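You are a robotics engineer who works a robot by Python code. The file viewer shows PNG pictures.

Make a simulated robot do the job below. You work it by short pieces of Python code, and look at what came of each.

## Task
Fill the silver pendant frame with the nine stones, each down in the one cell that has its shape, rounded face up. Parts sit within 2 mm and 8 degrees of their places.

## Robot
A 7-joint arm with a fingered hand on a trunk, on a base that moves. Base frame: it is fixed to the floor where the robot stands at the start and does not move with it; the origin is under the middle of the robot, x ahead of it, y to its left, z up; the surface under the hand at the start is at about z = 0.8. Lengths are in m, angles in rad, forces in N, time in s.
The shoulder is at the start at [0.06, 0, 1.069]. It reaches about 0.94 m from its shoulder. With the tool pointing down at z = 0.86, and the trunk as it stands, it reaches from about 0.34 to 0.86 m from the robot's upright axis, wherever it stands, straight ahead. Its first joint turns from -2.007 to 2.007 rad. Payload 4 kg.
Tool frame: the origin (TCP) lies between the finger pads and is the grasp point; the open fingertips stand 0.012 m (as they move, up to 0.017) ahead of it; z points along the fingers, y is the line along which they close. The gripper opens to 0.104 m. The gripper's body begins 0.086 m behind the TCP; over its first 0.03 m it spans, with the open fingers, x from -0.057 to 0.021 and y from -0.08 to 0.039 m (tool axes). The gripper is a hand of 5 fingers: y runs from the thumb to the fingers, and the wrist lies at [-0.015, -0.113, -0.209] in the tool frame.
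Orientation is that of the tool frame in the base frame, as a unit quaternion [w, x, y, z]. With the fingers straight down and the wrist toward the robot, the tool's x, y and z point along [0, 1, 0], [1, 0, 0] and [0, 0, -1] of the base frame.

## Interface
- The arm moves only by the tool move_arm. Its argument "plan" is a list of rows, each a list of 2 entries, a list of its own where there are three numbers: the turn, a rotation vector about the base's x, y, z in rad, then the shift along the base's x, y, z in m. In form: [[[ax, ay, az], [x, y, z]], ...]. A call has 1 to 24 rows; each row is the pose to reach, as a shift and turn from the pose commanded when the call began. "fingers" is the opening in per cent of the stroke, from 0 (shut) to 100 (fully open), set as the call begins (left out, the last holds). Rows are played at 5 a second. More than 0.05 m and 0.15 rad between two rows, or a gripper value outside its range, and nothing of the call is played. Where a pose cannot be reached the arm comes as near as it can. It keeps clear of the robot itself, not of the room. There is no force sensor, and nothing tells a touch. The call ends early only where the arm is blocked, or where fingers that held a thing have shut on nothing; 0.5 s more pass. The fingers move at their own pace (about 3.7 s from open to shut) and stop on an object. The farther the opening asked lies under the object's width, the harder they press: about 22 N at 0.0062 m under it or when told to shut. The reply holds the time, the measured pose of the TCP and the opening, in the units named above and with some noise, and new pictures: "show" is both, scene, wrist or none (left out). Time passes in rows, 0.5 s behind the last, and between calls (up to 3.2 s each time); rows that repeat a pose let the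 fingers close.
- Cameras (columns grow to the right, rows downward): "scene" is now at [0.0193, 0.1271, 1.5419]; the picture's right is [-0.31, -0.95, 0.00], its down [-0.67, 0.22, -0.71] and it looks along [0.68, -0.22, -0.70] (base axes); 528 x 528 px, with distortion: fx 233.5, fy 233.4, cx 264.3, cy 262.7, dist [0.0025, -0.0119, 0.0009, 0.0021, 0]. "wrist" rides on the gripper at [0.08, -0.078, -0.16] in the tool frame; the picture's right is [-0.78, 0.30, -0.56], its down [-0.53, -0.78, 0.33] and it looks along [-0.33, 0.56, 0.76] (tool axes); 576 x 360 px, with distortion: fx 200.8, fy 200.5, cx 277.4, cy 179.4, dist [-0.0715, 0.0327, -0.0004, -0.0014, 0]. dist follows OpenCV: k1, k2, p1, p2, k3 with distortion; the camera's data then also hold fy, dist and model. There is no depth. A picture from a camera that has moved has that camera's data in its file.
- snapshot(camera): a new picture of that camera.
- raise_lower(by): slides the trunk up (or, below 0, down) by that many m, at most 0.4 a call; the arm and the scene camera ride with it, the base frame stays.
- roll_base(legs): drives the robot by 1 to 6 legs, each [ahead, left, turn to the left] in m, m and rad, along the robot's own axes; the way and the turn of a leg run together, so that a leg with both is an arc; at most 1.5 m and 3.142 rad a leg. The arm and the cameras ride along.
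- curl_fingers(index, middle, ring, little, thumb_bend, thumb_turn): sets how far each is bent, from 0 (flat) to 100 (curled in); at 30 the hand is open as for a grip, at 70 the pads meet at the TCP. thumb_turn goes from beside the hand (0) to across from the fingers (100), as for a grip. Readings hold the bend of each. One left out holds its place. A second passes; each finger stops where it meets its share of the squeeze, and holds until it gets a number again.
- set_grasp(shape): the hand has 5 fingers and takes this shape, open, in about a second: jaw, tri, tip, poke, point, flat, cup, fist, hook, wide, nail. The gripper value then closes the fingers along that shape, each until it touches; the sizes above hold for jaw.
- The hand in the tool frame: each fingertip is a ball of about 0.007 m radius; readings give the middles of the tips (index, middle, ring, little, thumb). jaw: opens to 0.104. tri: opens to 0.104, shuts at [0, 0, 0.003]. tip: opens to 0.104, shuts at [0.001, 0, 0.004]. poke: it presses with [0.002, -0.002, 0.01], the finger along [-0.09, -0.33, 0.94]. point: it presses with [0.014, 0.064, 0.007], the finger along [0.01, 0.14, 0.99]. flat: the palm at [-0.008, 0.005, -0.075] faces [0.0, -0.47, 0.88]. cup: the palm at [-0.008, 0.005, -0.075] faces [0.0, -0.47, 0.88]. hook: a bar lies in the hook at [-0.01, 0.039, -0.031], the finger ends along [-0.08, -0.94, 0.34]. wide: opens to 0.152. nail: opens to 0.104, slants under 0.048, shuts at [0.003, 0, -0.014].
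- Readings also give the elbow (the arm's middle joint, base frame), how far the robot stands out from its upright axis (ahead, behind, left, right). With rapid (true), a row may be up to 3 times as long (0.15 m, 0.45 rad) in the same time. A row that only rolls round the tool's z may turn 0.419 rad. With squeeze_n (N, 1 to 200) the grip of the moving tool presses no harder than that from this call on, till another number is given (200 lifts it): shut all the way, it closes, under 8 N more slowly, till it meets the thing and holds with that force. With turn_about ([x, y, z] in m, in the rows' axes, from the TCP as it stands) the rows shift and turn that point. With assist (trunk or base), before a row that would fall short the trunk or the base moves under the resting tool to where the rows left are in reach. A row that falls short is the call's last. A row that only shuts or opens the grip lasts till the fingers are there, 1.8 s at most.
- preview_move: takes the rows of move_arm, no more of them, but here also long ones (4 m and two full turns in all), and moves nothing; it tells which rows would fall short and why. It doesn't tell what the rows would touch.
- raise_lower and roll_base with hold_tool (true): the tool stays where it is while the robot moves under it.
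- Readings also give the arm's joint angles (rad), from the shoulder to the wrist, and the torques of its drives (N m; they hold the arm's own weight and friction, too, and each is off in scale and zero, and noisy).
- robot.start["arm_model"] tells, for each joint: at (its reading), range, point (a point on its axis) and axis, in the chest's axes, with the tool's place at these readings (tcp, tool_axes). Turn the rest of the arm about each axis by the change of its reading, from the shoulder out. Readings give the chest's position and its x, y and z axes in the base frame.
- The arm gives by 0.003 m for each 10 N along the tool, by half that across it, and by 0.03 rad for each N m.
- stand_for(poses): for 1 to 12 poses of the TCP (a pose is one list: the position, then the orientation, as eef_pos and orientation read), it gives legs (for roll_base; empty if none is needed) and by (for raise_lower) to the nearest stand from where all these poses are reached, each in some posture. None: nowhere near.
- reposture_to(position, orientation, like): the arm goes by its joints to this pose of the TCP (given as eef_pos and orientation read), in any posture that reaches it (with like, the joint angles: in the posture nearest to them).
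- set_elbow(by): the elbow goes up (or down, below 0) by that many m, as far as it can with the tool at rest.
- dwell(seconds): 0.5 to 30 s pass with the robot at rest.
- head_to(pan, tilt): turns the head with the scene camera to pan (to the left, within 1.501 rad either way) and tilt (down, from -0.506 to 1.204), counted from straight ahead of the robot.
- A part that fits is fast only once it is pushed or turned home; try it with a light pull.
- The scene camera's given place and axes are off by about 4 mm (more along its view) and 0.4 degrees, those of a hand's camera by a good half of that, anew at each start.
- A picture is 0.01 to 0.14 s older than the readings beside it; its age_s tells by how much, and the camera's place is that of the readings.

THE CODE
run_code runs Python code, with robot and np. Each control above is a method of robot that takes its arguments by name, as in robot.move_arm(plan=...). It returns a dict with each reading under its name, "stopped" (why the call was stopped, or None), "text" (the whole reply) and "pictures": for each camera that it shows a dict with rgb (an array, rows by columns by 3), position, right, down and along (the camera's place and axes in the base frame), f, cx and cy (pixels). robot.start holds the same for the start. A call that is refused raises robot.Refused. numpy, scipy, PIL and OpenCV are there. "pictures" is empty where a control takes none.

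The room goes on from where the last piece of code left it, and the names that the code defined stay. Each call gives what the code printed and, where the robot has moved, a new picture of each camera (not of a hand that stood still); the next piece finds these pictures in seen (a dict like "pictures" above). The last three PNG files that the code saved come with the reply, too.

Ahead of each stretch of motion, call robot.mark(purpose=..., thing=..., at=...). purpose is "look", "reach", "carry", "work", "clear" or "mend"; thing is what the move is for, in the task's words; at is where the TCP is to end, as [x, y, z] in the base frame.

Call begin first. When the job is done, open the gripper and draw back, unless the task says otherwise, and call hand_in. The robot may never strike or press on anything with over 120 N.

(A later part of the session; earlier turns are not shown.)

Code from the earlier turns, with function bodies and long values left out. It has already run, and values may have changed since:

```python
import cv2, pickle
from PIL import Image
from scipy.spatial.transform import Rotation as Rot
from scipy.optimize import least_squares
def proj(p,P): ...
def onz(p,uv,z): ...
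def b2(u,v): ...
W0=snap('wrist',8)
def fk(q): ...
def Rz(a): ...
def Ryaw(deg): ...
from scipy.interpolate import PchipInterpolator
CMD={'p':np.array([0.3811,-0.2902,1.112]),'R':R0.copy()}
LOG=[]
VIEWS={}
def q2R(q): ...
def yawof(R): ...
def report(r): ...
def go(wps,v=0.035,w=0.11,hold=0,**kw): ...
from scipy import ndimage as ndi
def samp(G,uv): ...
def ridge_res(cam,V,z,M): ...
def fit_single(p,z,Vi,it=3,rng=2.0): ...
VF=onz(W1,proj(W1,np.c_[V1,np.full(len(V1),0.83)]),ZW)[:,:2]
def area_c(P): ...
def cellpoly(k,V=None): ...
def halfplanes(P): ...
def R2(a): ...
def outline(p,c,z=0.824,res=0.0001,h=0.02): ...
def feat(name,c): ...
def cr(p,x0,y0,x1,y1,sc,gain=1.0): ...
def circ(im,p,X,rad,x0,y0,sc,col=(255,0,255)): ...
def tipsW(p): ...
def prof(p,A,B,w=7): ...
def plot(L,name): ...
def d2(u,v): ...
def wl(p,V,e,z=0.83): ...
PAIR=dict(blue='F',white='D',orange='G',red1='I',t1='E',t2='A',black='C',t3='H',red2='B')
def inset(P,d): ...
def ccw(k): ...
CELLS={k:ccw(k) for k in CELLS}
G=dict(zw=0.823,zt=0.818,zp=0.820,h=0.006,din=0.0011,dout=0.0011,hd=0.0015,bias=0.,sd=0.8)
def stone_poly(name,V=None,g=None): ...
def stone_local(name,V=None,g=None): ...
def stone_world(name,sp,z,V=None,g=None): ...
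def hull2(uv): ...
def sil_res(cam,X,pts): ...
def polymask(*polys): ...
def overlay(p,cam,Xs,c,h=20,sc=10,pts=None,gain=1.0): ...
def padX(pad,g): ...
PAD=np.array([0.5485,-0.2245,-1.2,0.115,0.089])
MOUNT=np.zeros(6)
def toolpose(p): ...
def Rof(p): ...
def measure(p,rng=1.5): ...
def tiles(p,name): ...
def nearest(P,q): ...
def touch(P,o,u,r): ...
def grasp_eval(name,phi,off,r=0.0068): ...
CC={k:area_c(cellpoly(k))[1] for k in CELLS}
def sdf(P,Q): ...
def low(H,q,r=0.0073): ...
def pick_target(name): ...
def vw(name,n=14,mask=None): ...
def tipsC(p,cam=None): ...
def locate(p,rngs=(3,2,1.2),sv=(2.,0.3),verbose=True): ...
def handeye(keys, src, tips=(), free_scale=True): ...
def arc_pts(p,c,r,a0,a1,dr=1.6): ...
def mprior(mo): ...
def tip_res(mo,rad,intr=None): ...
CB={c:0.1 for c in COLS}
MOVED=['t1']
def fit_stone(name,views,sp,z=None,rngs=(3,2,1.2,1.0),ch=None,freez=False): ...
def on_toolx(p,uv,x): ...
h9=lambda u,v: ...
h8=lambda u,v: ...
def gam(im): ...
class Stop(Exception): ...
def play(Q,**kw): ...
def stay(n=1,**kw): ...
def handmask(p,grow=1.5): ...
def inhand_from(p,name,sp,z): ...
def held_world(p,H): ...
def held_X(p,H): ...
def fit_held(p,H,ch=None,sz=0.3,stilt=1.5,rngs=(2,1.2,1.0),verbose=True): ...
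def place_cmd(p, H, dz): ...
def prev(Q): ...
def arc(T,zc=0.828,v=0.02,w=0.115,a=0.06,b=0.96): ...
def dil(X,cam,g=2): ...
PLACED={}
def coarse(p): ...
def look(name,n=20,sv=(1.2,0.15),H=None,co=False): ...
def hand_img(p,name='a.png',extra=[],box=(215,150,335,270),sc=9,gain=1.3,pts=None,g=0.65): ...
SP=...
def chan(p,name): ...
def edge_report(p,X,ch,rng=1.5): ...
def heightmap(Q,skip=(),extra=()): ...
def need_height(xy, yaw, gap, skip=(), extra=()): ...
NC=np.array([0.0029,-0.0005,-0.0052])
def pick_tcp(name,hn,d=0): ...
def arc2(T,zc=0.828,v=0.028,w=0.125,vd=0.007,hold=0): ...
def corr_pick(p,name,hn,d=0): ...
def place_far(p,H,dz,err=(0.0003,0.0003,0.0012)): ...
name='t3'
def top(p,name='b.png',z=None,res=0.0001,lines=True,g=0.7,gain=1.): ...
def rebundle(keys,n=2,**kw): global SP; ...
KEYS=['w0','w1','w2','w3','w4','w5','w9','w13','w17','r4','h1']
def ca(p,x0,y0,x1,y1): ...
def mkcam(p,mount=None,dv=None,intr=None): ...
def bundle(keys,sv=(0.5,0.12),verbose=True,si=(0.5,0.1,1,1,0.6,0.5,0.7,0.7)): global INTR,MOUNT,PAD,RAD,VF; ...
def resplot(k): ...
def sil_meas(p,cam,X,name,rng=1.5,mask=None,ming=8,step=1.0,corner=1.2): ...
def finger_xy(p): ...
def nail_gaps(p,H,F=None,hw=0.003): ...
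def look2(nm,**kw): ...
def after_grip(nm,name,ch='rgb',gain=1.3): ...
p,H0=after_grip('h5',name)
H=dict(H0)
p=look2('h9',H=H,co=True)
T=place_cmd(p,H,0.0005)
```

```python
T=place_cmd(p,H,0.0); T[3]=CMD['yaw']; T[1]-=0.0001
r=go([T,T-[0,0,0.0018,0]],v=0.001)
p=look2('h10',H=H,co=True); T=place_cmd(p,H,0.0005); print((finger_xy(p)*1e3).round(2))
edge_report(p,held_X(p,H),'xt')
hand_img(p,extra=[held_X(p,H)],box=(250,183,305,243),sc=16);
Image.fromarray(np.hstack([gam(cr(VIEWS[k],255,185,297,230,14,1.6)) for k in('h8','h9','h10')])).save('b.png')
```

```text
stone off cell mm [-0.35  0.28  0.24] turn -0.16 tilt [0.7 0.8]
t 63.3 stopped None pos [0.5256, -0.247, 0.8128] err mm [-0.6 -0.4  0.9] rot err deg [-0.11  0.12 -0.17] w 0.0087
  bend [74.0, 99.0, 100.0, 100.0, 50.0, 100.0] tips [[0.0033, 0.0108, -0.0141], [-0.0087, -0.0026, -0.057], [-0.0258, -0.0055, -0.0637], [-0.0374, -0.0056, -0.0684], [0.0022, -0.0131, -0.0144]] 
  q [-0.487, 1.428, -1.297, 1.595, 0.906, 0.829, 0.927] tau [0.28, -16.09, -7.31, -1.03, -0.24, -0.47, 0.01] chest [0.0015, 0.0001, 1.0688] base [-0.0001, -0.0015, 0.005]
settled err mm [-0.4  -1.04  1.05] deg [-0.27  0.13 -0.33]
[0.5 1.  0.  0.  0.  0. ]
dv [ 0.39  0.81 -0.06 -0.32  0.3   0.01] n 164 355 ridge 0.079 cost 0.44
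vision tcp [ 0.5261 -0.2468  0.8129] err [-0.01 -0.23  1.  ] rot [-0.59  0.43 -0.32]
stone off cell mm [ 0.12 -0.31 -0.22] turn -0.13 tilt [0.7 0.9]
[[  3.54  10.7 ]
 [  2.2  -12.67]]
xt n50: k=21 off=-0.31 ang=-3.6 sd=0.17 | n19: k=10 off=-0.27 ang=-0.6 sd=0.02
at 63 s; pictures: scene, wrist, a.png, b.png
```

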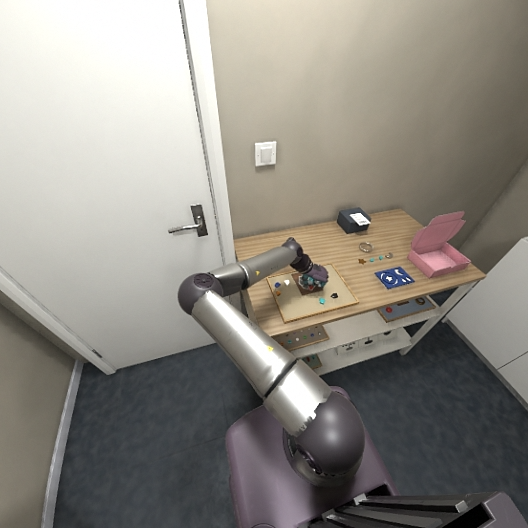

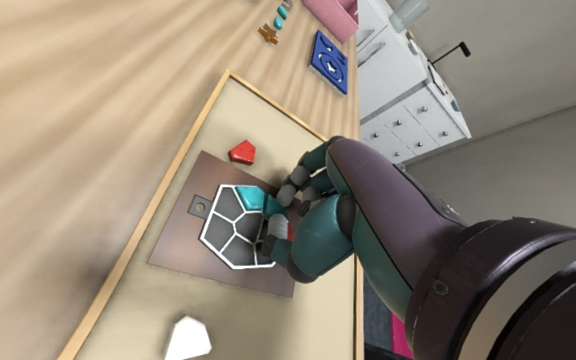

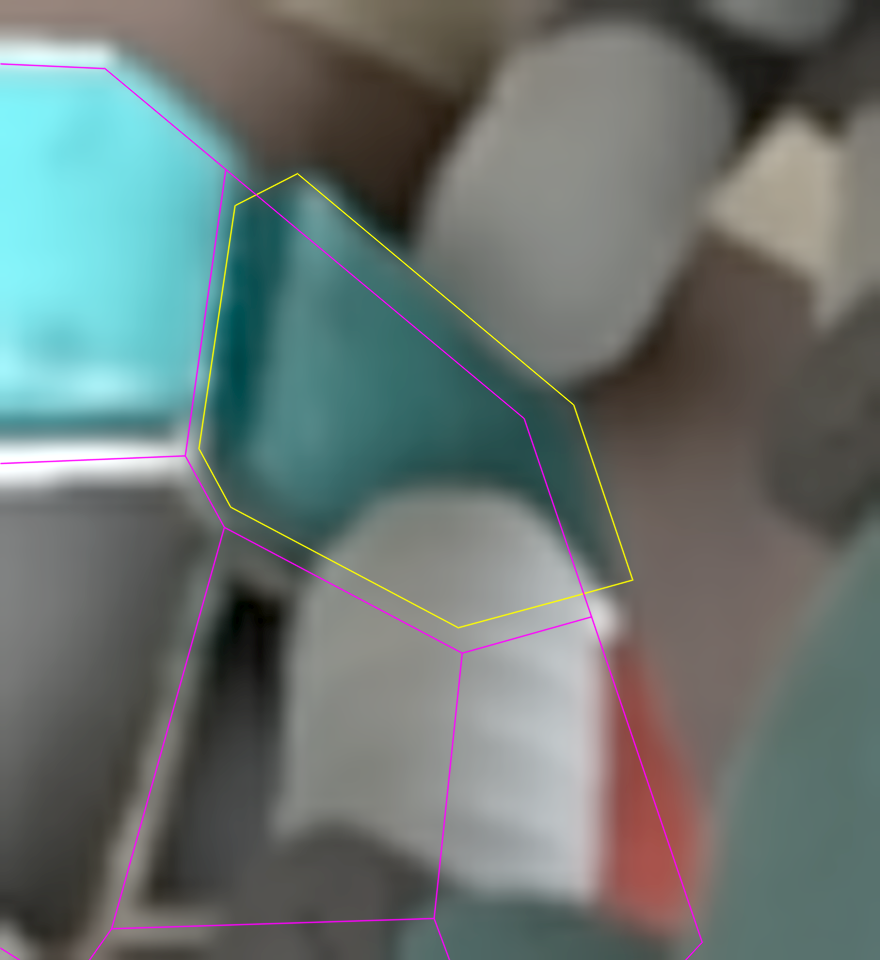

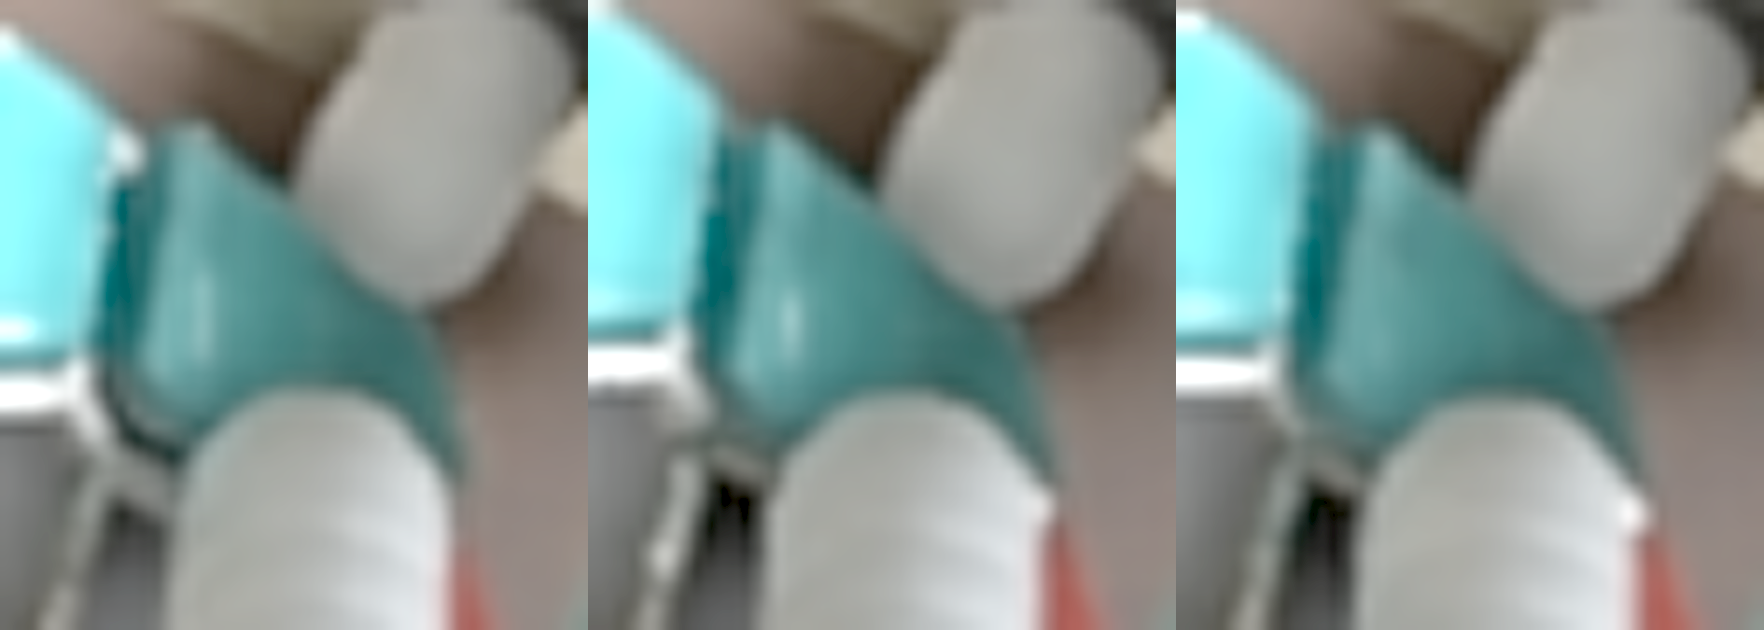

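```python
def crease(p,H,chs=('G','xt'),rng=1.5,zr=None,cut=(0.12,0.88)):
    cam=mkcam(p); t,R=held_world(p,H); P=stone_poly(H['name']); L=CELLS[PAIR[H['name']]]; uv=proj(cam,np.c_[P,np.full(len(P),G['h'] if zr is None else zr)]@R.T+t); c=uv.mean(0)
    o=np.arange(-rng-1.2,rng+1.21,0.1)
    for ch in chs:
        out=[]
        for i in range(len(P)):
            A,B=uv[i],uv[(i+1)%len(P)]; l=np.linalg.norm(B-A)
            if l<6: continue
            d=(B-A)/l; n=np.array([d[1],-d[0]]); n*=np.sign(n@(A-c)); tt=np.linspace(*cut,int(l)); U=A+tt[:,None]*(B-A)
            g=ndi.gaussian_filter1d(np.mean([samp(chan(p,ch),U[:,None]+o[None,:,None]*n+k*d) for k in(-.6,0,.6)],0),3,axis=1,order=1)*10
            j=12+g[:,12:-12].argmax(1); ok=(j>12)&(j<len(o)-13)&(g[np.arange(len(j)),j]>3)
            ok&=~p['mask'][np.round(U[:,1]).astype(int),np.round(U[:,0]).astype(int)]
            if ok.sum()<4: continue
            s_=(U-(A+B)/2)@np.array([-n[1],n[0]]); a,b=np.polyfit(s_[ok],o[j][ok],1)
            out.append(f"{L[i]}{L[(i+1)%len(P)]}: k={ok.sum()} off={o[j][ok].mean():.2f} ang={np.degrees(a):.1f} sd={np.std(o[j][ok]-a*s_[ok]):.2f}")
        print('  ',ch,' | '.join(out))
def ringimg(p,H,box=(255,187,297,228),sc=14,gain=1.6):
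    cam=mkcam(p); t,R=held_world(p,H); P=stone_poly(H['name']); im=gam(cr(p,*box,sc,gain))
    T=lambda uv:np.round(((uv-box[:2]+.5)*sc-.5)*16).astype(np.int32)
    for z,col in((G['h'],(255,255,0)),(0,(255,0,0))):
        for q in T(proj(cam,np.c_[P,np.full(len(P),z)]@R.T+t)): cv2.circle(im,tuple(q.tolist()),40,col,-1,cv2.LINE_AA,4)
    for q in T(proj(cam,np.c_[cellpoly(PAIR[H['name']]),np.full(len(P),G['zw'])])): cv2.circle(im,tuple(q.tolist()),40,(255,0,255),-1,cv2.LINE_AA,4)
    return im
for k in('h5','h6','h7','h8','h9','h10'): print(k); crease(VIEWS[k],H)
Image.fromarray(np.vstack([np.hstack([ringimg(VIEWS[k],H) for k in ks]) for ks in(('h5','h6','h7'),('h8','h9','h10'))])).save('a.png')
```

```text
h5
   G hg: k=11 off=0.91 ang=0.1 sd=0.03 | gf: k=7 off=0.61 ang=2.0 sd=0.10 | fr: k=15 off=0.20 ang=0.2 sd=0.11
   xt hg: k=11 off=0.90 ang=2.1 sd=0.04 | gf: k=7 off=0.51 ang=2.8 sd=0.03 | fr: k=15 off=0.45 ang=1.3 sd=0.16
h6
   G hg: k=11 off=0.88 ang=2.5 sd=0.19 | gf: k=7 off=0.33 ang=-4.3 sd=0.04 | fr: k=13 off=0.50 ang=-1.1 sd=0.04
   xt hg: k=11 off=0.26 ang=-0.2 sd=0.08 | gf: k=7 off=0.13 ang=2.8 sd=0.04 | fr: k=15 off=0.77 ang=0.4 sd=0.13
h7
   G hg: k=4 off=0.10 ang=-2.6 sd=0.05 | gf: k=7 off=0.04 ang=1.5 sd=0.02 | fr: k=15 off=0.85 ang=-0.6 sd=0.06
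   xt hg: k=11 off=-0.12 ang=-1.7 sd=0.05 | gf: k=7 off=0.00 ang=1.0 sd=0.05
h8
   G hg: k=5 off=0.52 ang=13.6 sd=0.15 | gf: k=7 off=0.06 ang=1.3 sd=0.06 | fr: k=15 off=0.82 ang=-0.6 sd=0.12
   xt hg: k=11 off=-0.16 ang=-1.2 sd=0.05 | gf: k=7 off=-0.07 ang=1.3 sd=0.03 | fr: k=12 off=0.86 ang=-0.3 sd=0.14
h9
   G gf: k=7 off=-0.09 ang=2.3 sd=0.05 | fr: k=15 off=0.53 ang=-2.1 sd=0.09
   xt hg: k=11 off=-0.15 ang=-0.8 sd=0.05 | gf: k=7 off=-0.11 ang=-0.8 sd=0.03 | fr: k=15 off=0.70 ang=1.6 sd=0.21
h10
   G gf: k=7 off=0.16 ang=-0.8 sd=0.09 | fr: k=15 off=-0.07 ang=-3.2 sd=0.07
   xt hg: k=11 off=-0.27 ang=-0.5 sd=0.04 | gf: k=7 off=0.13 ang=-3.5 sd=0.02 | fr: k=12 off=-0.10 ang=1.5 sd=0.17
at 63 s; pictures: a.png
```

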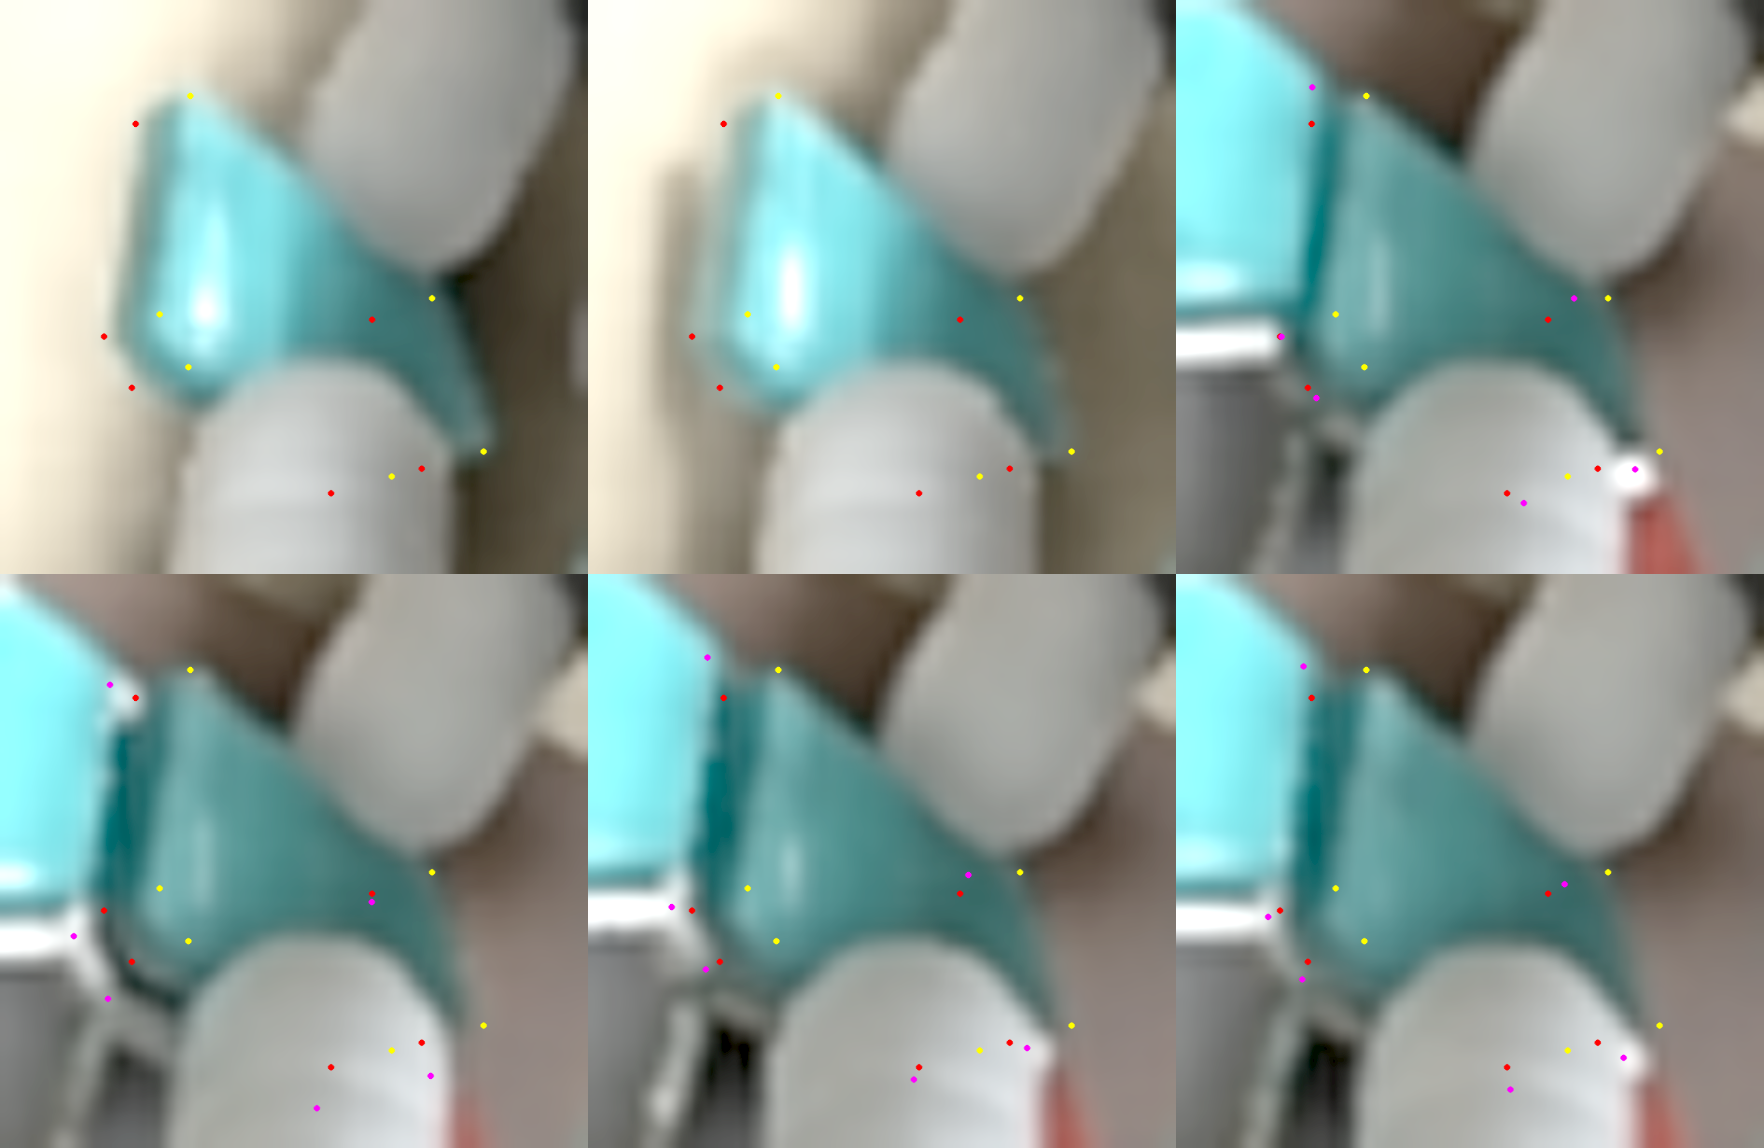

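```python
c=CMD['p']
r=go([(c[0]-0.0007,c[1]+0.00055,c[2]-0.0003,CMD['yaw'])])
p=look2('h11',H=H,co=True); T=place_cmd(p,H,0.0005); print((finger_xy(p)*1e3).round(2)); crease(p,H)
Image.fromarray(np.hstack([ringimg(VIEWS[k],H) for k in('h9','h10','h11')])).save('a.png')
```

```text
t 63.7 stopped None pos [0.5255, -0.247, 0.8125] err mm [ 0.  -1.   0.9] rot err deg [-0.11  0.12 -0.17] w 0.0087
  bend [74.0, 99.0, 100.0, 100.0, 50.0, 100.0] tips [[0.0033, 0.0108, -0.0141], [-0.0087, -0.0026, -0.057], [-0.0258, -0.0055, -0.0637], [-0.0374, -0.0056, -0.0684], [0.0022, -0.0131, -0.0144]] 
  q [-0.487, 1.429, -1.295, 1.595, 0.906, 0.829, 0.927] tau [-0.18, -16.66, -7.64, -0.8, -0.25, -0.47, -0.02] chest [0.0015, 0.0001, 1.0688] base [-0.0001, -0.0015, 0.005]
settled err mm [ 0.2  -1.64  1.03] deg [-0.25  0.13 -0.33]
[0.5 1.  0.  0.  0.  0. ]
dv [ 0.39  0.78 -0.19 -0.26  0.25  0.01] n 168 363 ridge 0.084 cost 0.47
vision tcp [ 0.526  -0.2469  0.8124] err [ 0.6  -0.86  0.84] rot [-0.51  0.38 -0.32]
stone off cell mm [ 0.02 -0.41 -0.68] turn -0.14 tilt [0.6 0.8]
[[  3.55  10.66]
 [  2.16 -12.64]]
   G gf: k=7 off=0.34 ang=0.3 sd=0.09 | fr: k=15 off=-0.43 ang=-2.4 sd=0.10
   xt hg: k=11 off=-0.26 ang=-0.9 sd=0.04 | gf: k=7 off=0.40 ang=-0.5 sd=0.05 | fr: k=8 off=-0.27 ang=4.3 sd=0.15
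at 64 s; pictures: scene, wrist, a.png
```

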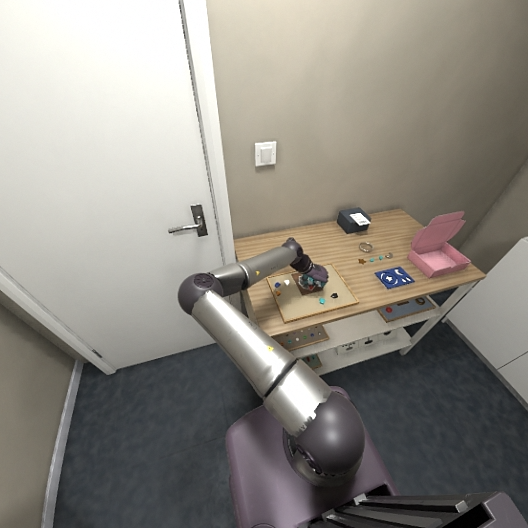

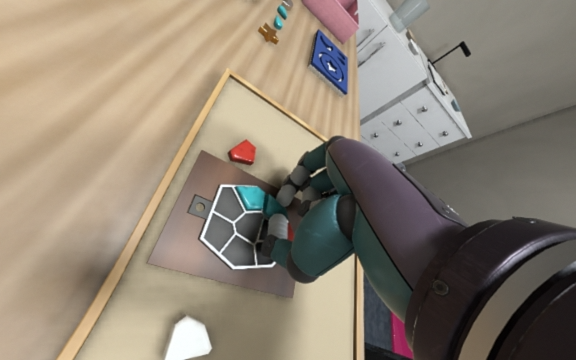

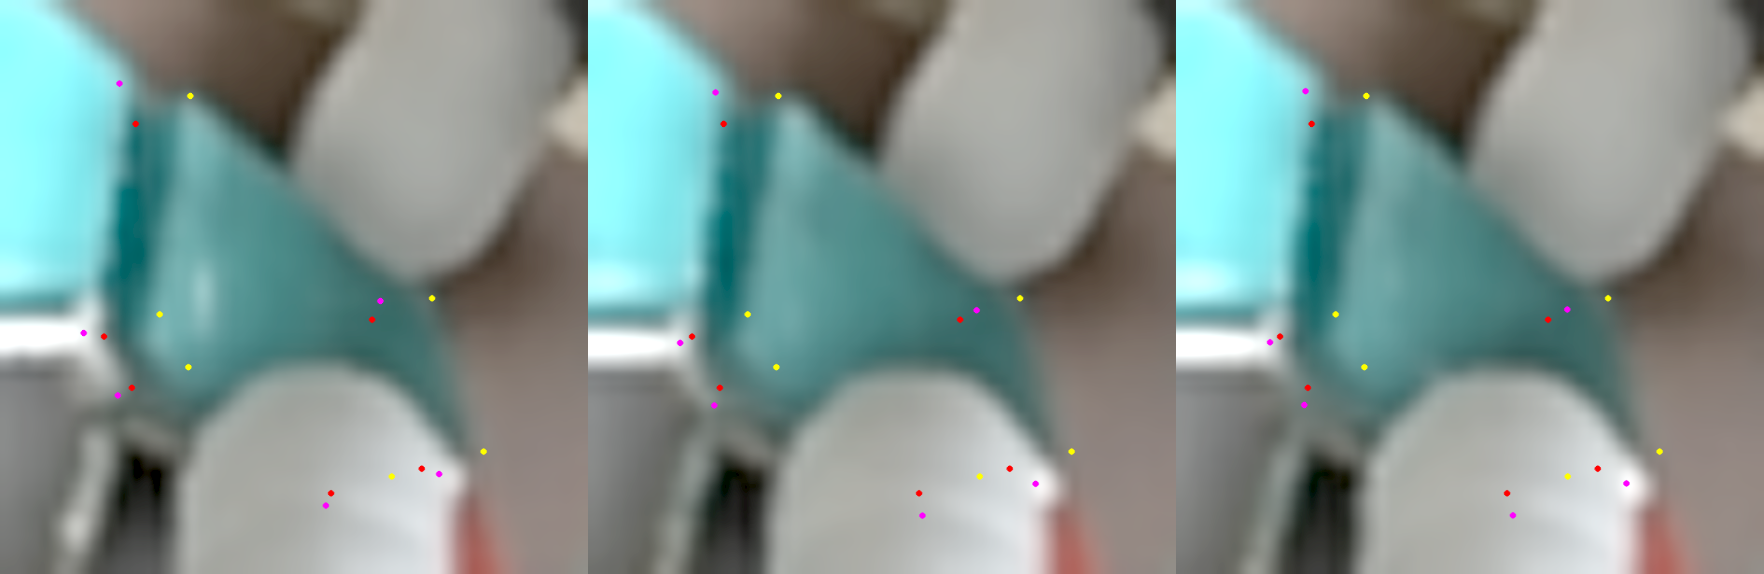

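```python
c=CMD['p']
r=go([(c[0]-0.0009,c[1]+0.0007,c[2],CMD['yaw'])],hold=1)
p=look2('h12',H=H,co=True); T=place_cmd(p,H,0.0005); print((finger_xy(p)*1e3).round(2)); crease(p,H)
Image.fromarray(np.hstack([ringimg(VIEWS[k],H) for k in('h10','h11','h12')])).save('a.png')
```

```text
t 64.3 stopped None pos [0.5252, -0.2466, 0.813] err mm [ 0.6 -1.3  1.4] rot err deg [-0.11  0.12 -0.17] w 0.0087
  bend [74.0, 99.0, 100.0, 100.0, 50.0, 100.0] tips [[0.0033, 0.0108, -0.0141], [-0.0087, -0.0026, -0.057], [-0.0258, -0.0055, -0.0637], [-0.0374, -0.0056, -0.0684], [0.0022, -0.0131, -0.0144]] 
  q [-0.49, 1.429, -1.293, 1.6, 0.908, 0.826, 0.927] tau [-0.68, -16.3, -7.29, -0.7, -0.28, -0.23, 0.05] chest [0.0016, -0.0001, 1.0688] base [-0.0001, -0.0015, 0.005]
settled err mm [ 0.6  -1.4   0.22] deg [-0.19  0.16 -0.25]
[0.  0.5 0.  0.  0.  0. ]
dv [-0.28  0.3  -0.47  0.02  0.01 -0.05] n 160 357 ridge 0.081 cost 0.37
vision tcp [ 0.5249 -0.2464  0.8113] err [ 0.32 -1.1  -0.25] rot [-0.17  0.17 -0.3 ]
stone off cell mm [-1.17  0.04 -1.76] turn -0.11 tilt [0.4 0.4]
[[  3.54  10.74]
 [  2.15 -12.55]]
   G gf: k=7 off=0.76 ang=-2.8 sd=0.07 | fr: k=15 off=-0.54 ang=-4.3 sd=0.12
   xt hg: k=11 off=-0.45 ang=-0.3 sd=0.06 | gf: k=7 off=0.71 ang=-5.8 sd=0.05 | fr: k=11 off=-0.45 ang=1.6 sd=0.30
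at 64 s; pictures: scene, wrist, a.png
```

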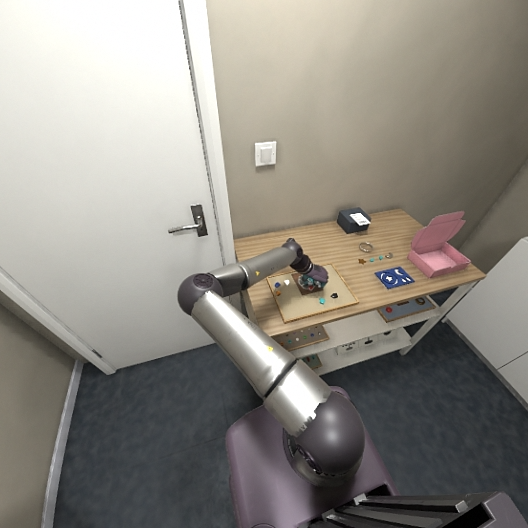

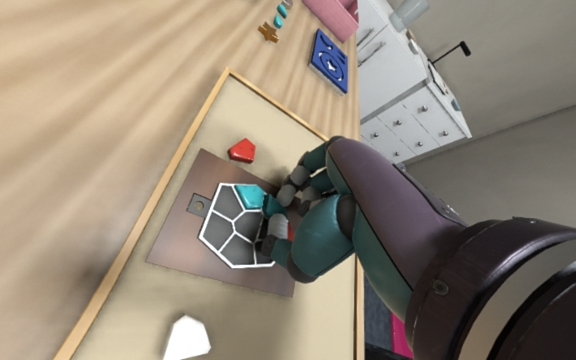

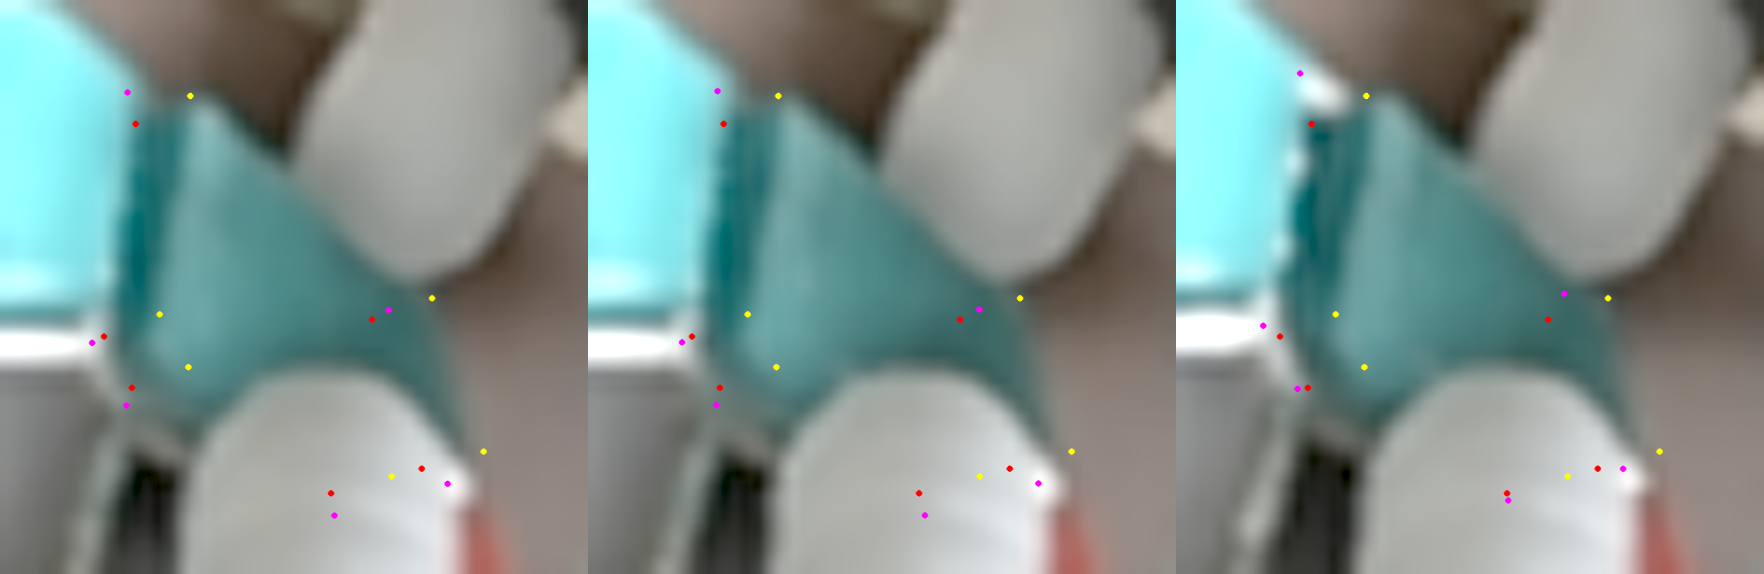

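```python
robot.mark(purpose='clear',thing='slim turquoise stone in the lower right cell',at=CMD['p'].tolist())
r=stay(1,fingers=15)
p=look2('h13',H=H,co=True); seat=np.r_[CC['H'],0]
Hs=inhand_from(p,name,seat,G['zw']-0.003); crease(p,Hs,rng=2.5)
Image.fromarray(np.hstack([ringimg(VIEWS['h12'],H),ringimg(p,Hs),gam(cr(p,255,187,297,228,14,1.6))])).save('a.png')
```

```text
t 65.0 stopped None pos [0.5267, -0.2453, 0.812] err mm [2.1 0.  0.4] rot err deg [-0.11  0.12 -0.17] w 0.0148
  bend [73.0, 99.0, 100.0, 100.0, 50.0, 100.0] tips [[0.0027, 0.0134, -0.0139], [-0.0087, -0.0026, -0.057], [-0.0258, -0.0055, -0.0637], [-0.0374, -0.0056, -0.0684], [0.002, -0.0164, -0.0158]] 
  q [-0.49, 1.429, -1.292, 1.6, 0.908, 0.826, 0.927] tau [0.05, -16.28, -7.93, -0.76, -0.42, -0.55, 0.07] chest [0.0016, 0.0001, 1.0688] base [-0.0001, -0.0015, 0.005]
settled err mm [ 0.89  0.49 -0.5 ] deg [-0.17  0.04 -0.21]
[-0.5 -0.5  0.   0.   0.   0. ]
dv [-0.65 -0.65 -0.31  0.1   0.09 -0.04] n 163 368 ridge 0.08 cost 0.39
vision tcp [ 0.5248 -0.2455  0.8107] err [ 0.24 -0.16 -0.81] rot [-0.07  0.12 -0.25]
   G sw: k=9 off=-0.54 ang=4.1 sd=0.28 | hg: k=6 off=0.07 ang=-1.1 sd=0.07 | gf: k=14 off=0.24 ang=-3.3 sd=0.13 | fr: k=15 off=0.09 ang=-1.1 sd=0.04
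   xt sw: k=9 off=0.76 ang=8.9 sd=0.09 | hg: k=11 off=0.00 ang=-0.4 sd=0.06 | gf: k=14 off=0.21 ang=-1.6 sd=0.04 | fr: k=15 off=-0.26 ang=-0.4 sd=0.09
at 65 s; pictures: scene, wrist, a.png
```

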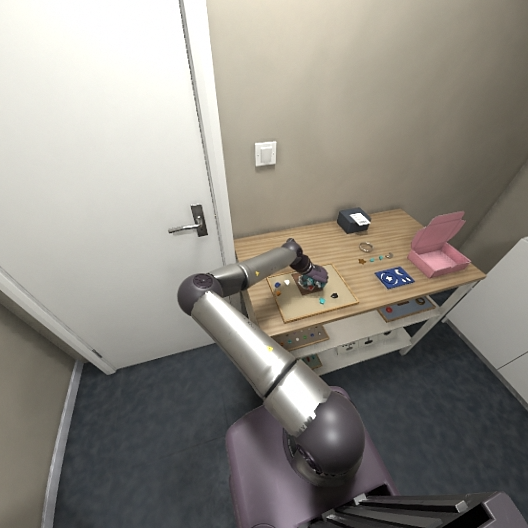

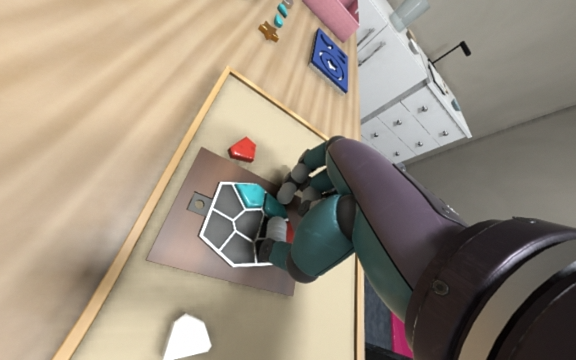

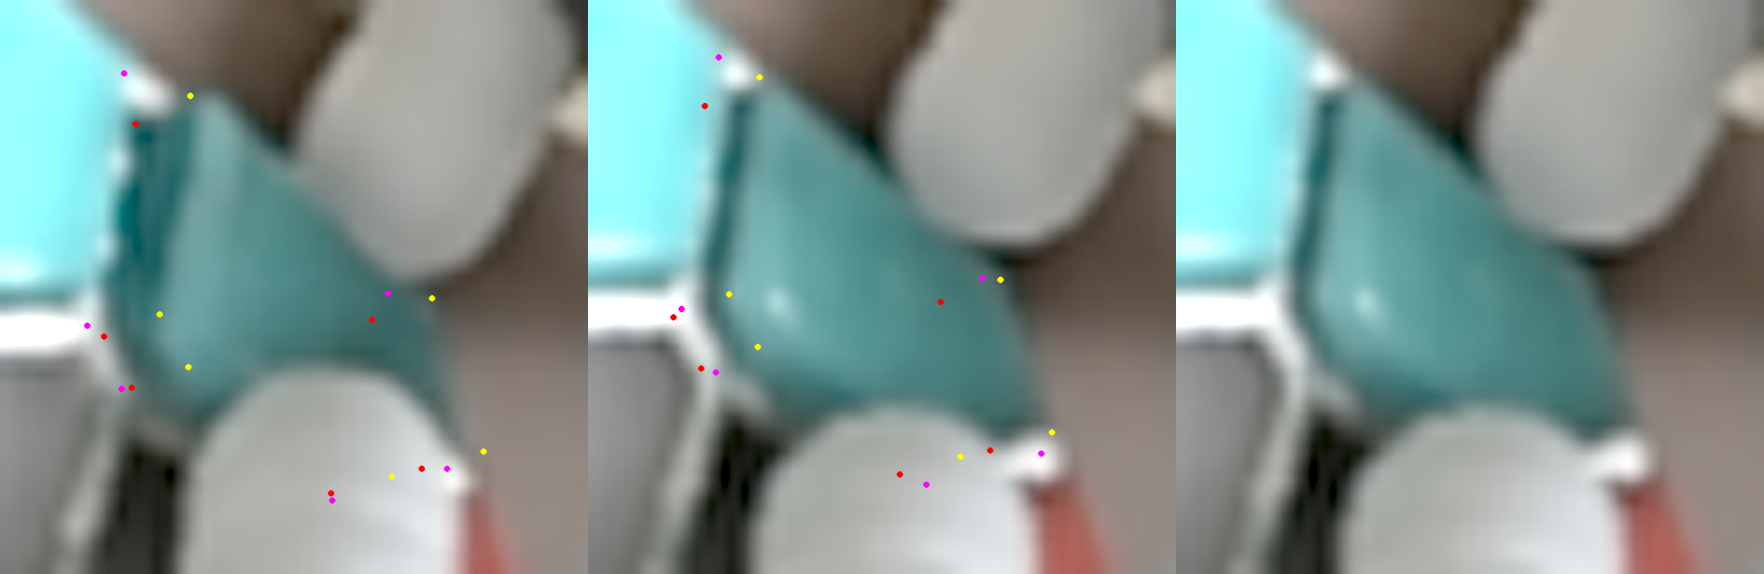

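```python
for k in('t1','red1','t3'): PLACED[k]=(np.r_[CC[PAIR[k]],0],G['zw']-0.003)
RIM=np.array([0.512,-0.2265,-1.9,0.208,0.284,0.003])
def rimX(rim):
    c=np.array([[1,1],[1,-1],[-1,-1],[-1,1]])*rim[3:5]/2@R2(np.radians(rim[2])).T+rim[:2]; return np.c_[c,np.full(4,G['zt']+rim[5])]
def rim_meas(p,cam,rim,rng):
    X=rimX(rim); out=[]; o=np.arange(-rng-1.2,rng+1.21,0.1); Gc=chan(p,'r')
    for i in range(4):
        A,B=X[i],X[(i+1)%4]; t=np.linspace(0.03,0.97,50); P=A+t[:,None]*(B-A); c=(P-cam['position'])@cam['M']; ok=(c[:,2]>0.03)&(np.hypot(c[:,0],c[:,1])<1.8*c[:,2]); P=P[ok]; t=t[ok]
        if not len(P): continue
        uv=proj(cam,P); ok=(uv[:,0]>6)&(uv[:,0]<569)&(uv[:,1]>6)&(uv[:,1]<353); P,t,uv=P[ok],t[ok],uv[ok]
        if not len(P): continue
        d=proj(cam,P+(B-A)*1e-3)-uv; d/=np.linalg.norm(d,axis=1,keepdims=True); n=np.c_[-d[:,1],d[:,0]]; n*=np.sign(((proj(cam,P+((A+B)/2-X.mean(0))*1e-3)-uv)*n).sum(1))[:,None]
        g=ndi.gaussian_filter1d(np.mean([samp(Gc,uv[:,None]+o[None,:,None]*n[:,None]+k*d[:,None]) for k in(-1.5,-.5,.5,1.5)],0),4,axis=1,order=1)*10
        for a in range(len(P)):
            if p.get('mask') is not None and p['mask'][int(round(uv[a,1])),int(round(uv[a,0]))]: continue
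            j=12+g[a,12:-12].argmax()
            if j<=12 or j>=len(o)-13 or g[a,j]<8: continue
            out.append((i,t[a],*(uv[a]+n[a]*(o[j]+.05*(g[a,j-1]-g[a,j+1])/(g[a,j-1]-2*g[a,j]+g[a,j+1]))),*n[a]))
    return np.array(out).reshape(-1,6)
def rim_res(cam,rim,M):
    X=rimX(rim); i=M[:,0].astype(int); P=X[i]+M[:,1:2]*(X[(i+1)%4]-X[i]); return ((proj(cam,P)-M[:,2:4])*M[:,4:6]).sum(1)
c0=mkcam(W0); C=onz(c0,np.array([b2(495,98),b2(1043,494),b2(858,905),b2(78,490)]),G['zt']+0.003); print(C)
RIM[:2]=C.mean(0)[:2]; RIM[3]=np.linalg.norm(C[0]-C[3]); RIM[4]=np.linalg.norm(C[0]-C[1])
for rng in(3,2,1.2):
    MM=[(mkcam(VIEWS[k]),rim_meas(VIEWS[k],mkcam(VIEWS[k]),RIM,rng)) for k in KEYS]
    RIM=least_squares(lambda x:np.concatenate([rim_res(c,x,m) for c,m in MM])/0.3,RIM,loss='cauchy' if rng<2 else 'soft_l1',x_scale=[1e-3,1e-3,1,1e-3,1e-3,1e-3]).x
print(RIM.round(4))
for k,(c,m) in zip(KEYS,MM):
    e=rim_res(c,RIM,m); print(k,[(int((m[:,0]==i).sum()),round(float(np.median(e[m[:,0]==i])),2)) for i in range(4) if (m[:,0]==i).any()])
def locate(p,rngs=(2.5,1.5,1.2),sv=(1.2,0.15),verbose=True):
    for rng in rngs:
        measure(p,rng); p['ms'].pop('white',None); XS={k:stone_world(k,SP[k],G['zt']) for k in p['ms']}; XP=padX(PAD,G); mr=rim_meas(p,mkcam(p),RIM,rng)
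        def f(d):
            cam=mkcam(p,MOUNT,d)
            r=np.concatenate([ridge_res(cam,VF,G['zw'],p['mr'])/0.18,(sil_res(cam,XP,p['mp'])-G['bias'])/0.4,rim_res(cam,RIM,mr)/0.45]+[(sil_res(cam,XS[n],m)-CB[n.rstrip('123')])/(0.9 if n=='black' else 0.5) for n,m in p['ms'].items() if len(m)])
            return np.r_[np.sign(r)*np.sqrt(np.log1p(r*r) if rng<2 else 2*(np.sqrt(1+r*r)-1)),d[:3]/sv[0],d[3:]/sv[1]]
        r=least_squares(f,p.get('dv',np.zeros(6))); p['dv']=r.x
    a=ridge_res(mkcam(p),VF,G['zw'],p['mr'])
    if verbose: print('dv',r.x.round(2),'n',len(p['mr']),len(r.fun),'ridge',np.median(np.abs(a)).round(3) if len(a) else None,'cost',np.mean(r.fun**2).round(2),'stone pts',{k:len(v) for k,v in p['ms'].items()})
for k in('w11','w15','w16','w17','r1','r2','r3','r4','r5','r7','h2','h4','h5','h7','h8','h9','h10','h11','h12','h13'):
    q=VIEWS[k]; a=mkcam(q)['t']; locate(q,verbose=False); b=mkcam(q)['t']; print(k,q['dv'].round(2),'change',((b-a)*1e3).round(2),'err',((b-q['cmd'][0])*1e3).round(2),'nail over tray',round((b[2]-NC[2]-G['zt'])*1e3,2))
```

```text
[[ 0.62141911 -0.08851235  0.81388019]
 [ 0.60864971 -0.37138506  0.81388019]
 [ 0.40448246 -0.36734943  0.81388019]
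 [ 0.41116578 -0.08033312  0.81388019]]
[ 0.5126 -0.2275 -1.8858  0.2097  0.2897  0.0021]
w0 [(50, -0.32), (50, -0.51), (48, -0.46), (50, -0.38)]
w1 [(49, 0.06), (17, 0.2), (14, 0.0)]
w2 [(29, 0.09), (20, -0.05), (47, -0.09), (50, 0.07)]
w3 [(50, 0.02), (7, 0.02), (24, -0.15), (50, -0.07)]
w4 [(50, 0.06), (9, 0.13), (22, 0.0), (50, -0.04)]
w5 [(50, 0.03), (11, 0.17), (28, -0.16), (50, 0.21)]
w9 [(50, -0.01), (14, 0.11), (8, -0.3), (50, 0.22)]
w13 [(10, -0.32), (22, 0.13), (46, 0.17), (29, 0.13)]
w17 [(10, -0.52), (23, -0.08), (46, 0.11), (26, 0.11)]
r4 [(16, 0.18), (19, 0.08), (32, 0.23), (50, -0.22)]
h1 [(42, -0.05), (14, -0.66), (4, 0.09)]
w11 [ 0.19  0.99 -1.47 -0.2  -0.2  -0.09] change [ 0.32 -0.19 -0.58] err [-0.47  0.55  1.09] nail over tray -0.59
w15 [ 1.19  0.19 -0.19  0.06 -0.05  0.13] change [-0.03  0.    0.04] err [ 0.94 -0.28  1.26] nail over tray 6.01
w16 [ 0.95  1.04  0.92  0.06 -0.07  0.01] change [-0.04  0.1  -0.15] err [ 0.75 -0.12  2.28] nail over tray 5.56
w17 [-0.02  0.12 -0.02  0.04 -0.04  0.01] change [-0.06  0.04 -0.08] err [ 0.21 -0.5   0.  ] nail over tray 4.78
r1 [ 1.48  1.29  0.83 -0.14  0.11 -0.02] change [-0.97 -0.07  0.45] err [0.55 0.56 1.98] nail over tray 5.33
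r2 [ 0.68  1.34  0.24 -0.11  0.09 -0.07] change [-1.5  -0.19  1.02] err [0.81 0.51 2.2 ] nail over tray 4.31
r3 [ 0.01  1.06  0.2  -0.14  0.06 -0.06] change [-1.09 -0.11  0.4 ] err [ 0.26  1.34 -0.17] nail over tray 8.94
r4 [ 0.7   1.07  0.53 -0.02 -0.13  0.05] change [-0.04 -0.02 -0.03] err [0.08 0.18 0.84] nail over tray 11.88
r5 [ 0.35 -0.31  0.87 -0.09 -0.04 -0.05] change [ 0.06 -0.19 -0.48] err [-0.17 -0.03  0.89] nail over tray 7.15
r7 [ 0.06 -0.93  1.27 -0.03 -0.17 -0.01] change [-0.03 -0.16 -0.4 ] err [-0.09 -0.08 -0.16] nail over tray 6.1
h2 [-1.59 -0.05  0.82  0.12  0.18  0.05] change [ 0.05 -0.01 -0.17] err [-1.11  0.42  1.55] nail over tray 3.43
h4 [-0.54 -0.15  0.86  0.2   0.21 -0.05] change [ 0.08 -0.01 -0.26] err [-1.13  0.06  0.57] nail over tray 0.55
h5 [-1.63 -0.65  1.39 -0.05  0.13 -0.02] change [ 0.08 -0.02 -0.24] err [-1.23  0.2   0.5 ] nail over tray 1.36
h7 [-0.11  1.06 -0.12 -0.23  0.21 -0.14] change [0.1  0.08 0.26] err [ 0.71  1.32 -0.36] nail over tray 8.45
h8 [ 0.44 -0.03 -0.78 -0.25  0.19 -0.08] change [0.09 0.07 0.09] err [ 0.31 -0.25 -0.33] nail over tray 8.48
h9 [ 0.52  1.01 -0.17 -0.15  0.18 -0.01] change [0.09 0.07 0.09] err [-0.03  0.05 -0.49] nail over tray 8.03
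h10 [ 0.5   0.9   0.02 -0.12  0.13 -0.02] change [0.1  0.08 0.08] err [ 0.1  -0.14  1.07] nail over tray 7.55
h11 [ 0.49  0.86 -0.1  -0.09  0.1  -0.01] change [0.1  0.08 0.09] err [ 0.69 -0.78  0.94] nail over tray 7.11
h12 [-0.21  0.31 -0.33 -0.03 -0.05 -0.02] change [0.07 0.01 0.13] err [ 0.39 -1.09 -0.12] nail over tray 6.06
h13 [-0.6  -0.68 -0.2  -0.01  0.09  0.01] change [ 0.05 -0.03  0.11] err [ 0.29 -0.19 -0.71] nail over tray 5.47
at 65 s; pictures: none, as the robot has not moved
```

```python
CMD['tilt']=np.zeros(2)
def Rpose(yaw,tilt): return Rot.from_rotvec(np.r_[np.radians(tilt),0]).as_matrix()@Ryaw(yaw)
def cur(): return np.r_[CMD['p'],CMD['yaw'],CMD['tilt']]
def six(T): T=np.asarray(T,float); return np.r_[T,0,0] if len(T)==4 else T
def path(wps,vs,w=7.,hold=0):
    P=np.array([cur()]+[six(a) for a in wps]); vs=np.broadcast_to(vs,len(wps)); d=np.diff(P,axis=0)
    T=np.maximum(np.maximum(np.linalg.norm(d[:,:3],axis=1)/vs,np.linalg.norm(d[:,3:],axis=1)/w),0.7); t=np.r_[0,np.cumsum(T)]
    f=PchipInterpolator(np.r_[-1,t,t[-1]+1],np.vstack([P[0],P,P[-1]])); n=max(1,int(np.ceil(t[-1])))
    while True:
        Q=f(np.linspace(0,t[-1],n+1)); dd=np.diff(Q,axis=0)
        if np.linalg.norm(dd[:,:3],axis=1).max()<0.049 and np.linalg.norm(dd[:,3:],axis=1).max()<8.4: break
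        n+=1
    return np.vstack([Q[1:]]+[Q[-1:]]*hold)
def plan_of(Q):
    Rc=Rpose(CMD['yaw'],CMD['tilt'])
    return [[Rot.from_matrix(Rpose(q[3],q[4:])@Rc.T).as_rotvec().tolist(),(q[:3]-CMD['p']).tolist()] for q in Q]
def run(Q,**kw):
    for i in range(0,len(Q),24):
        ch=Q[i:i+24]; r=robot.move_arm(plan=plan_of(ch),**kw); kw={}
        CMD['p']=ch[-1,:3].copy(); CMD['yaw']=float(ch[-1,3]); CMD['tilt']=ch[-1,4:].copy(); CMD['R']=Rpose(CMD['yaw'],CMD['tilt'])
        LOG.append({k:v for k,v in r.items() if k!='pictures'})
        if r['stopped']:
            print('STOPPED',r['text'])
            if 'measured one' in r['stopped']:
                R=q2R(r['orientation']); CMD['p']=np.array(r['eef_pos']); CMD['yaw']=float(yawof(R)); CMD['tilt']=np.degrees(Rot.from_matrix(R@Ryaw(CMD['yaw']).T).as_rotvec()[:2]); CMD['R']=Rpose(CMD['yaw'],CMD['tilt'])
            raise Stop()
    report(r); return r
def hop(T,zc=0.828,v=0.028,vd=0.006,hold=0):
    T=six(T); c=cur(); D=np.linalg.norm((T-c)[:2])+abs(np.radians(T[3]-c[3]))*0.02; a=min(0.1,0.0015/D)
    A=c+a*(T-c); A[2]=max(c[2]+0.008,zc-0.007); B=T-a*(T-c); B[2]=max(T[2]+0.006,zc-0.008); Mid=(A+B)/2; Mid[2]=max(zc+0.005,A[2]+0.003,B[2]+0.003)
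    return path([A,Mid,B,T],[0.007,v,v*0.8,vd],hold=hold)
del play,go,stay
name='t2'; T=pick_tcp(name,0.0028,-180)-np.array([-0.0005,0.0005,0.0005,0]); print(T)
robot.mark(purpose='reach',thing='turquoise stone for the top left cell',at=T[:3].tolist())
r=run(hop(T,zc=0.826),fingers=26)
def at_stone(nm,name,d,hn=0.0015,ch='rgb',gain=1.3):
    if name not in MOVED: MOVED.append(name)
    p=look2(nm); old=SP[name].copy()
    sp,M=fit_stone(name,[p],SP[name],ch=ch,rngs=(1.5,1.2,1.0)); print('was',(old*[1e3,1e3,1]).round(2)); 
    if len(M[0])>20: SP[name]=sp
    T=corr_pick(p,name,hn,d)
    hand_img(p,extra=[stone_world(name,sp,G['zt'])],pts=M[0],box=(240,173,315,253),sc=12,gain=gain); return p,T
p,T=at_stone('a1',name,-180); top(p);
```

```text
[  0.44387803  -0.24251235   0.80768019 -42.46488918]
t 68.2 stopped None pos [0.4444, -0.2437, 0.8083] err mm [ 0.5 -1.2  0.6] rot err deg [ 0.    0.   -0.15] w 0.0273
  bend [71.0, 93.0, 95.0, 96.0, 50.0, 100.0] tips [[0.002, 0.0204, -0.0143], [-0.0096, -0.004, -0.047], [-0.0247, -0.0062, -0.0559], [-0.0361, -0.0089, -0.0616], [0.0022, -0.0205, -0.015]] 
  q [0.555, 0.663, 0.009, 2.114, 0.426, -0.297, -0.257] tau [-0.29, -13.6, -0.58, -3.93, 0.04, -0.79, 0.04] chest [0.0022, 0.0002, 1.0688] base [-0.0001, -0.0015, 0.005]
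settled err mm [ 0.32 -0.98  0.84] deg [ 0.04 -0.05 -0.21]
dv [-0.6   1.18 -0.43 -0.04 -0.01  0.06] n 215 727 ridge 0.057 cost 0.26 stone pts {'blue': 150, 'orange': 95, 'black': 0, 'red2': 54}
vision tcp [ 0.4436 -0.2423  0.8081] err [-0.29  0.2   0.41] rot [ 0.01 -0.06 -0.16]
t2 fit [ 444.6  -240.5    65.95   -0.  ] n [59] mad 0.12 mean -0.05
was [ 444.38 -240.35   65.54]
correction [ 0.02  0.14 -1.21  0.58]
at 68 s; pictures: scene, wrist, a.png, b.png
```

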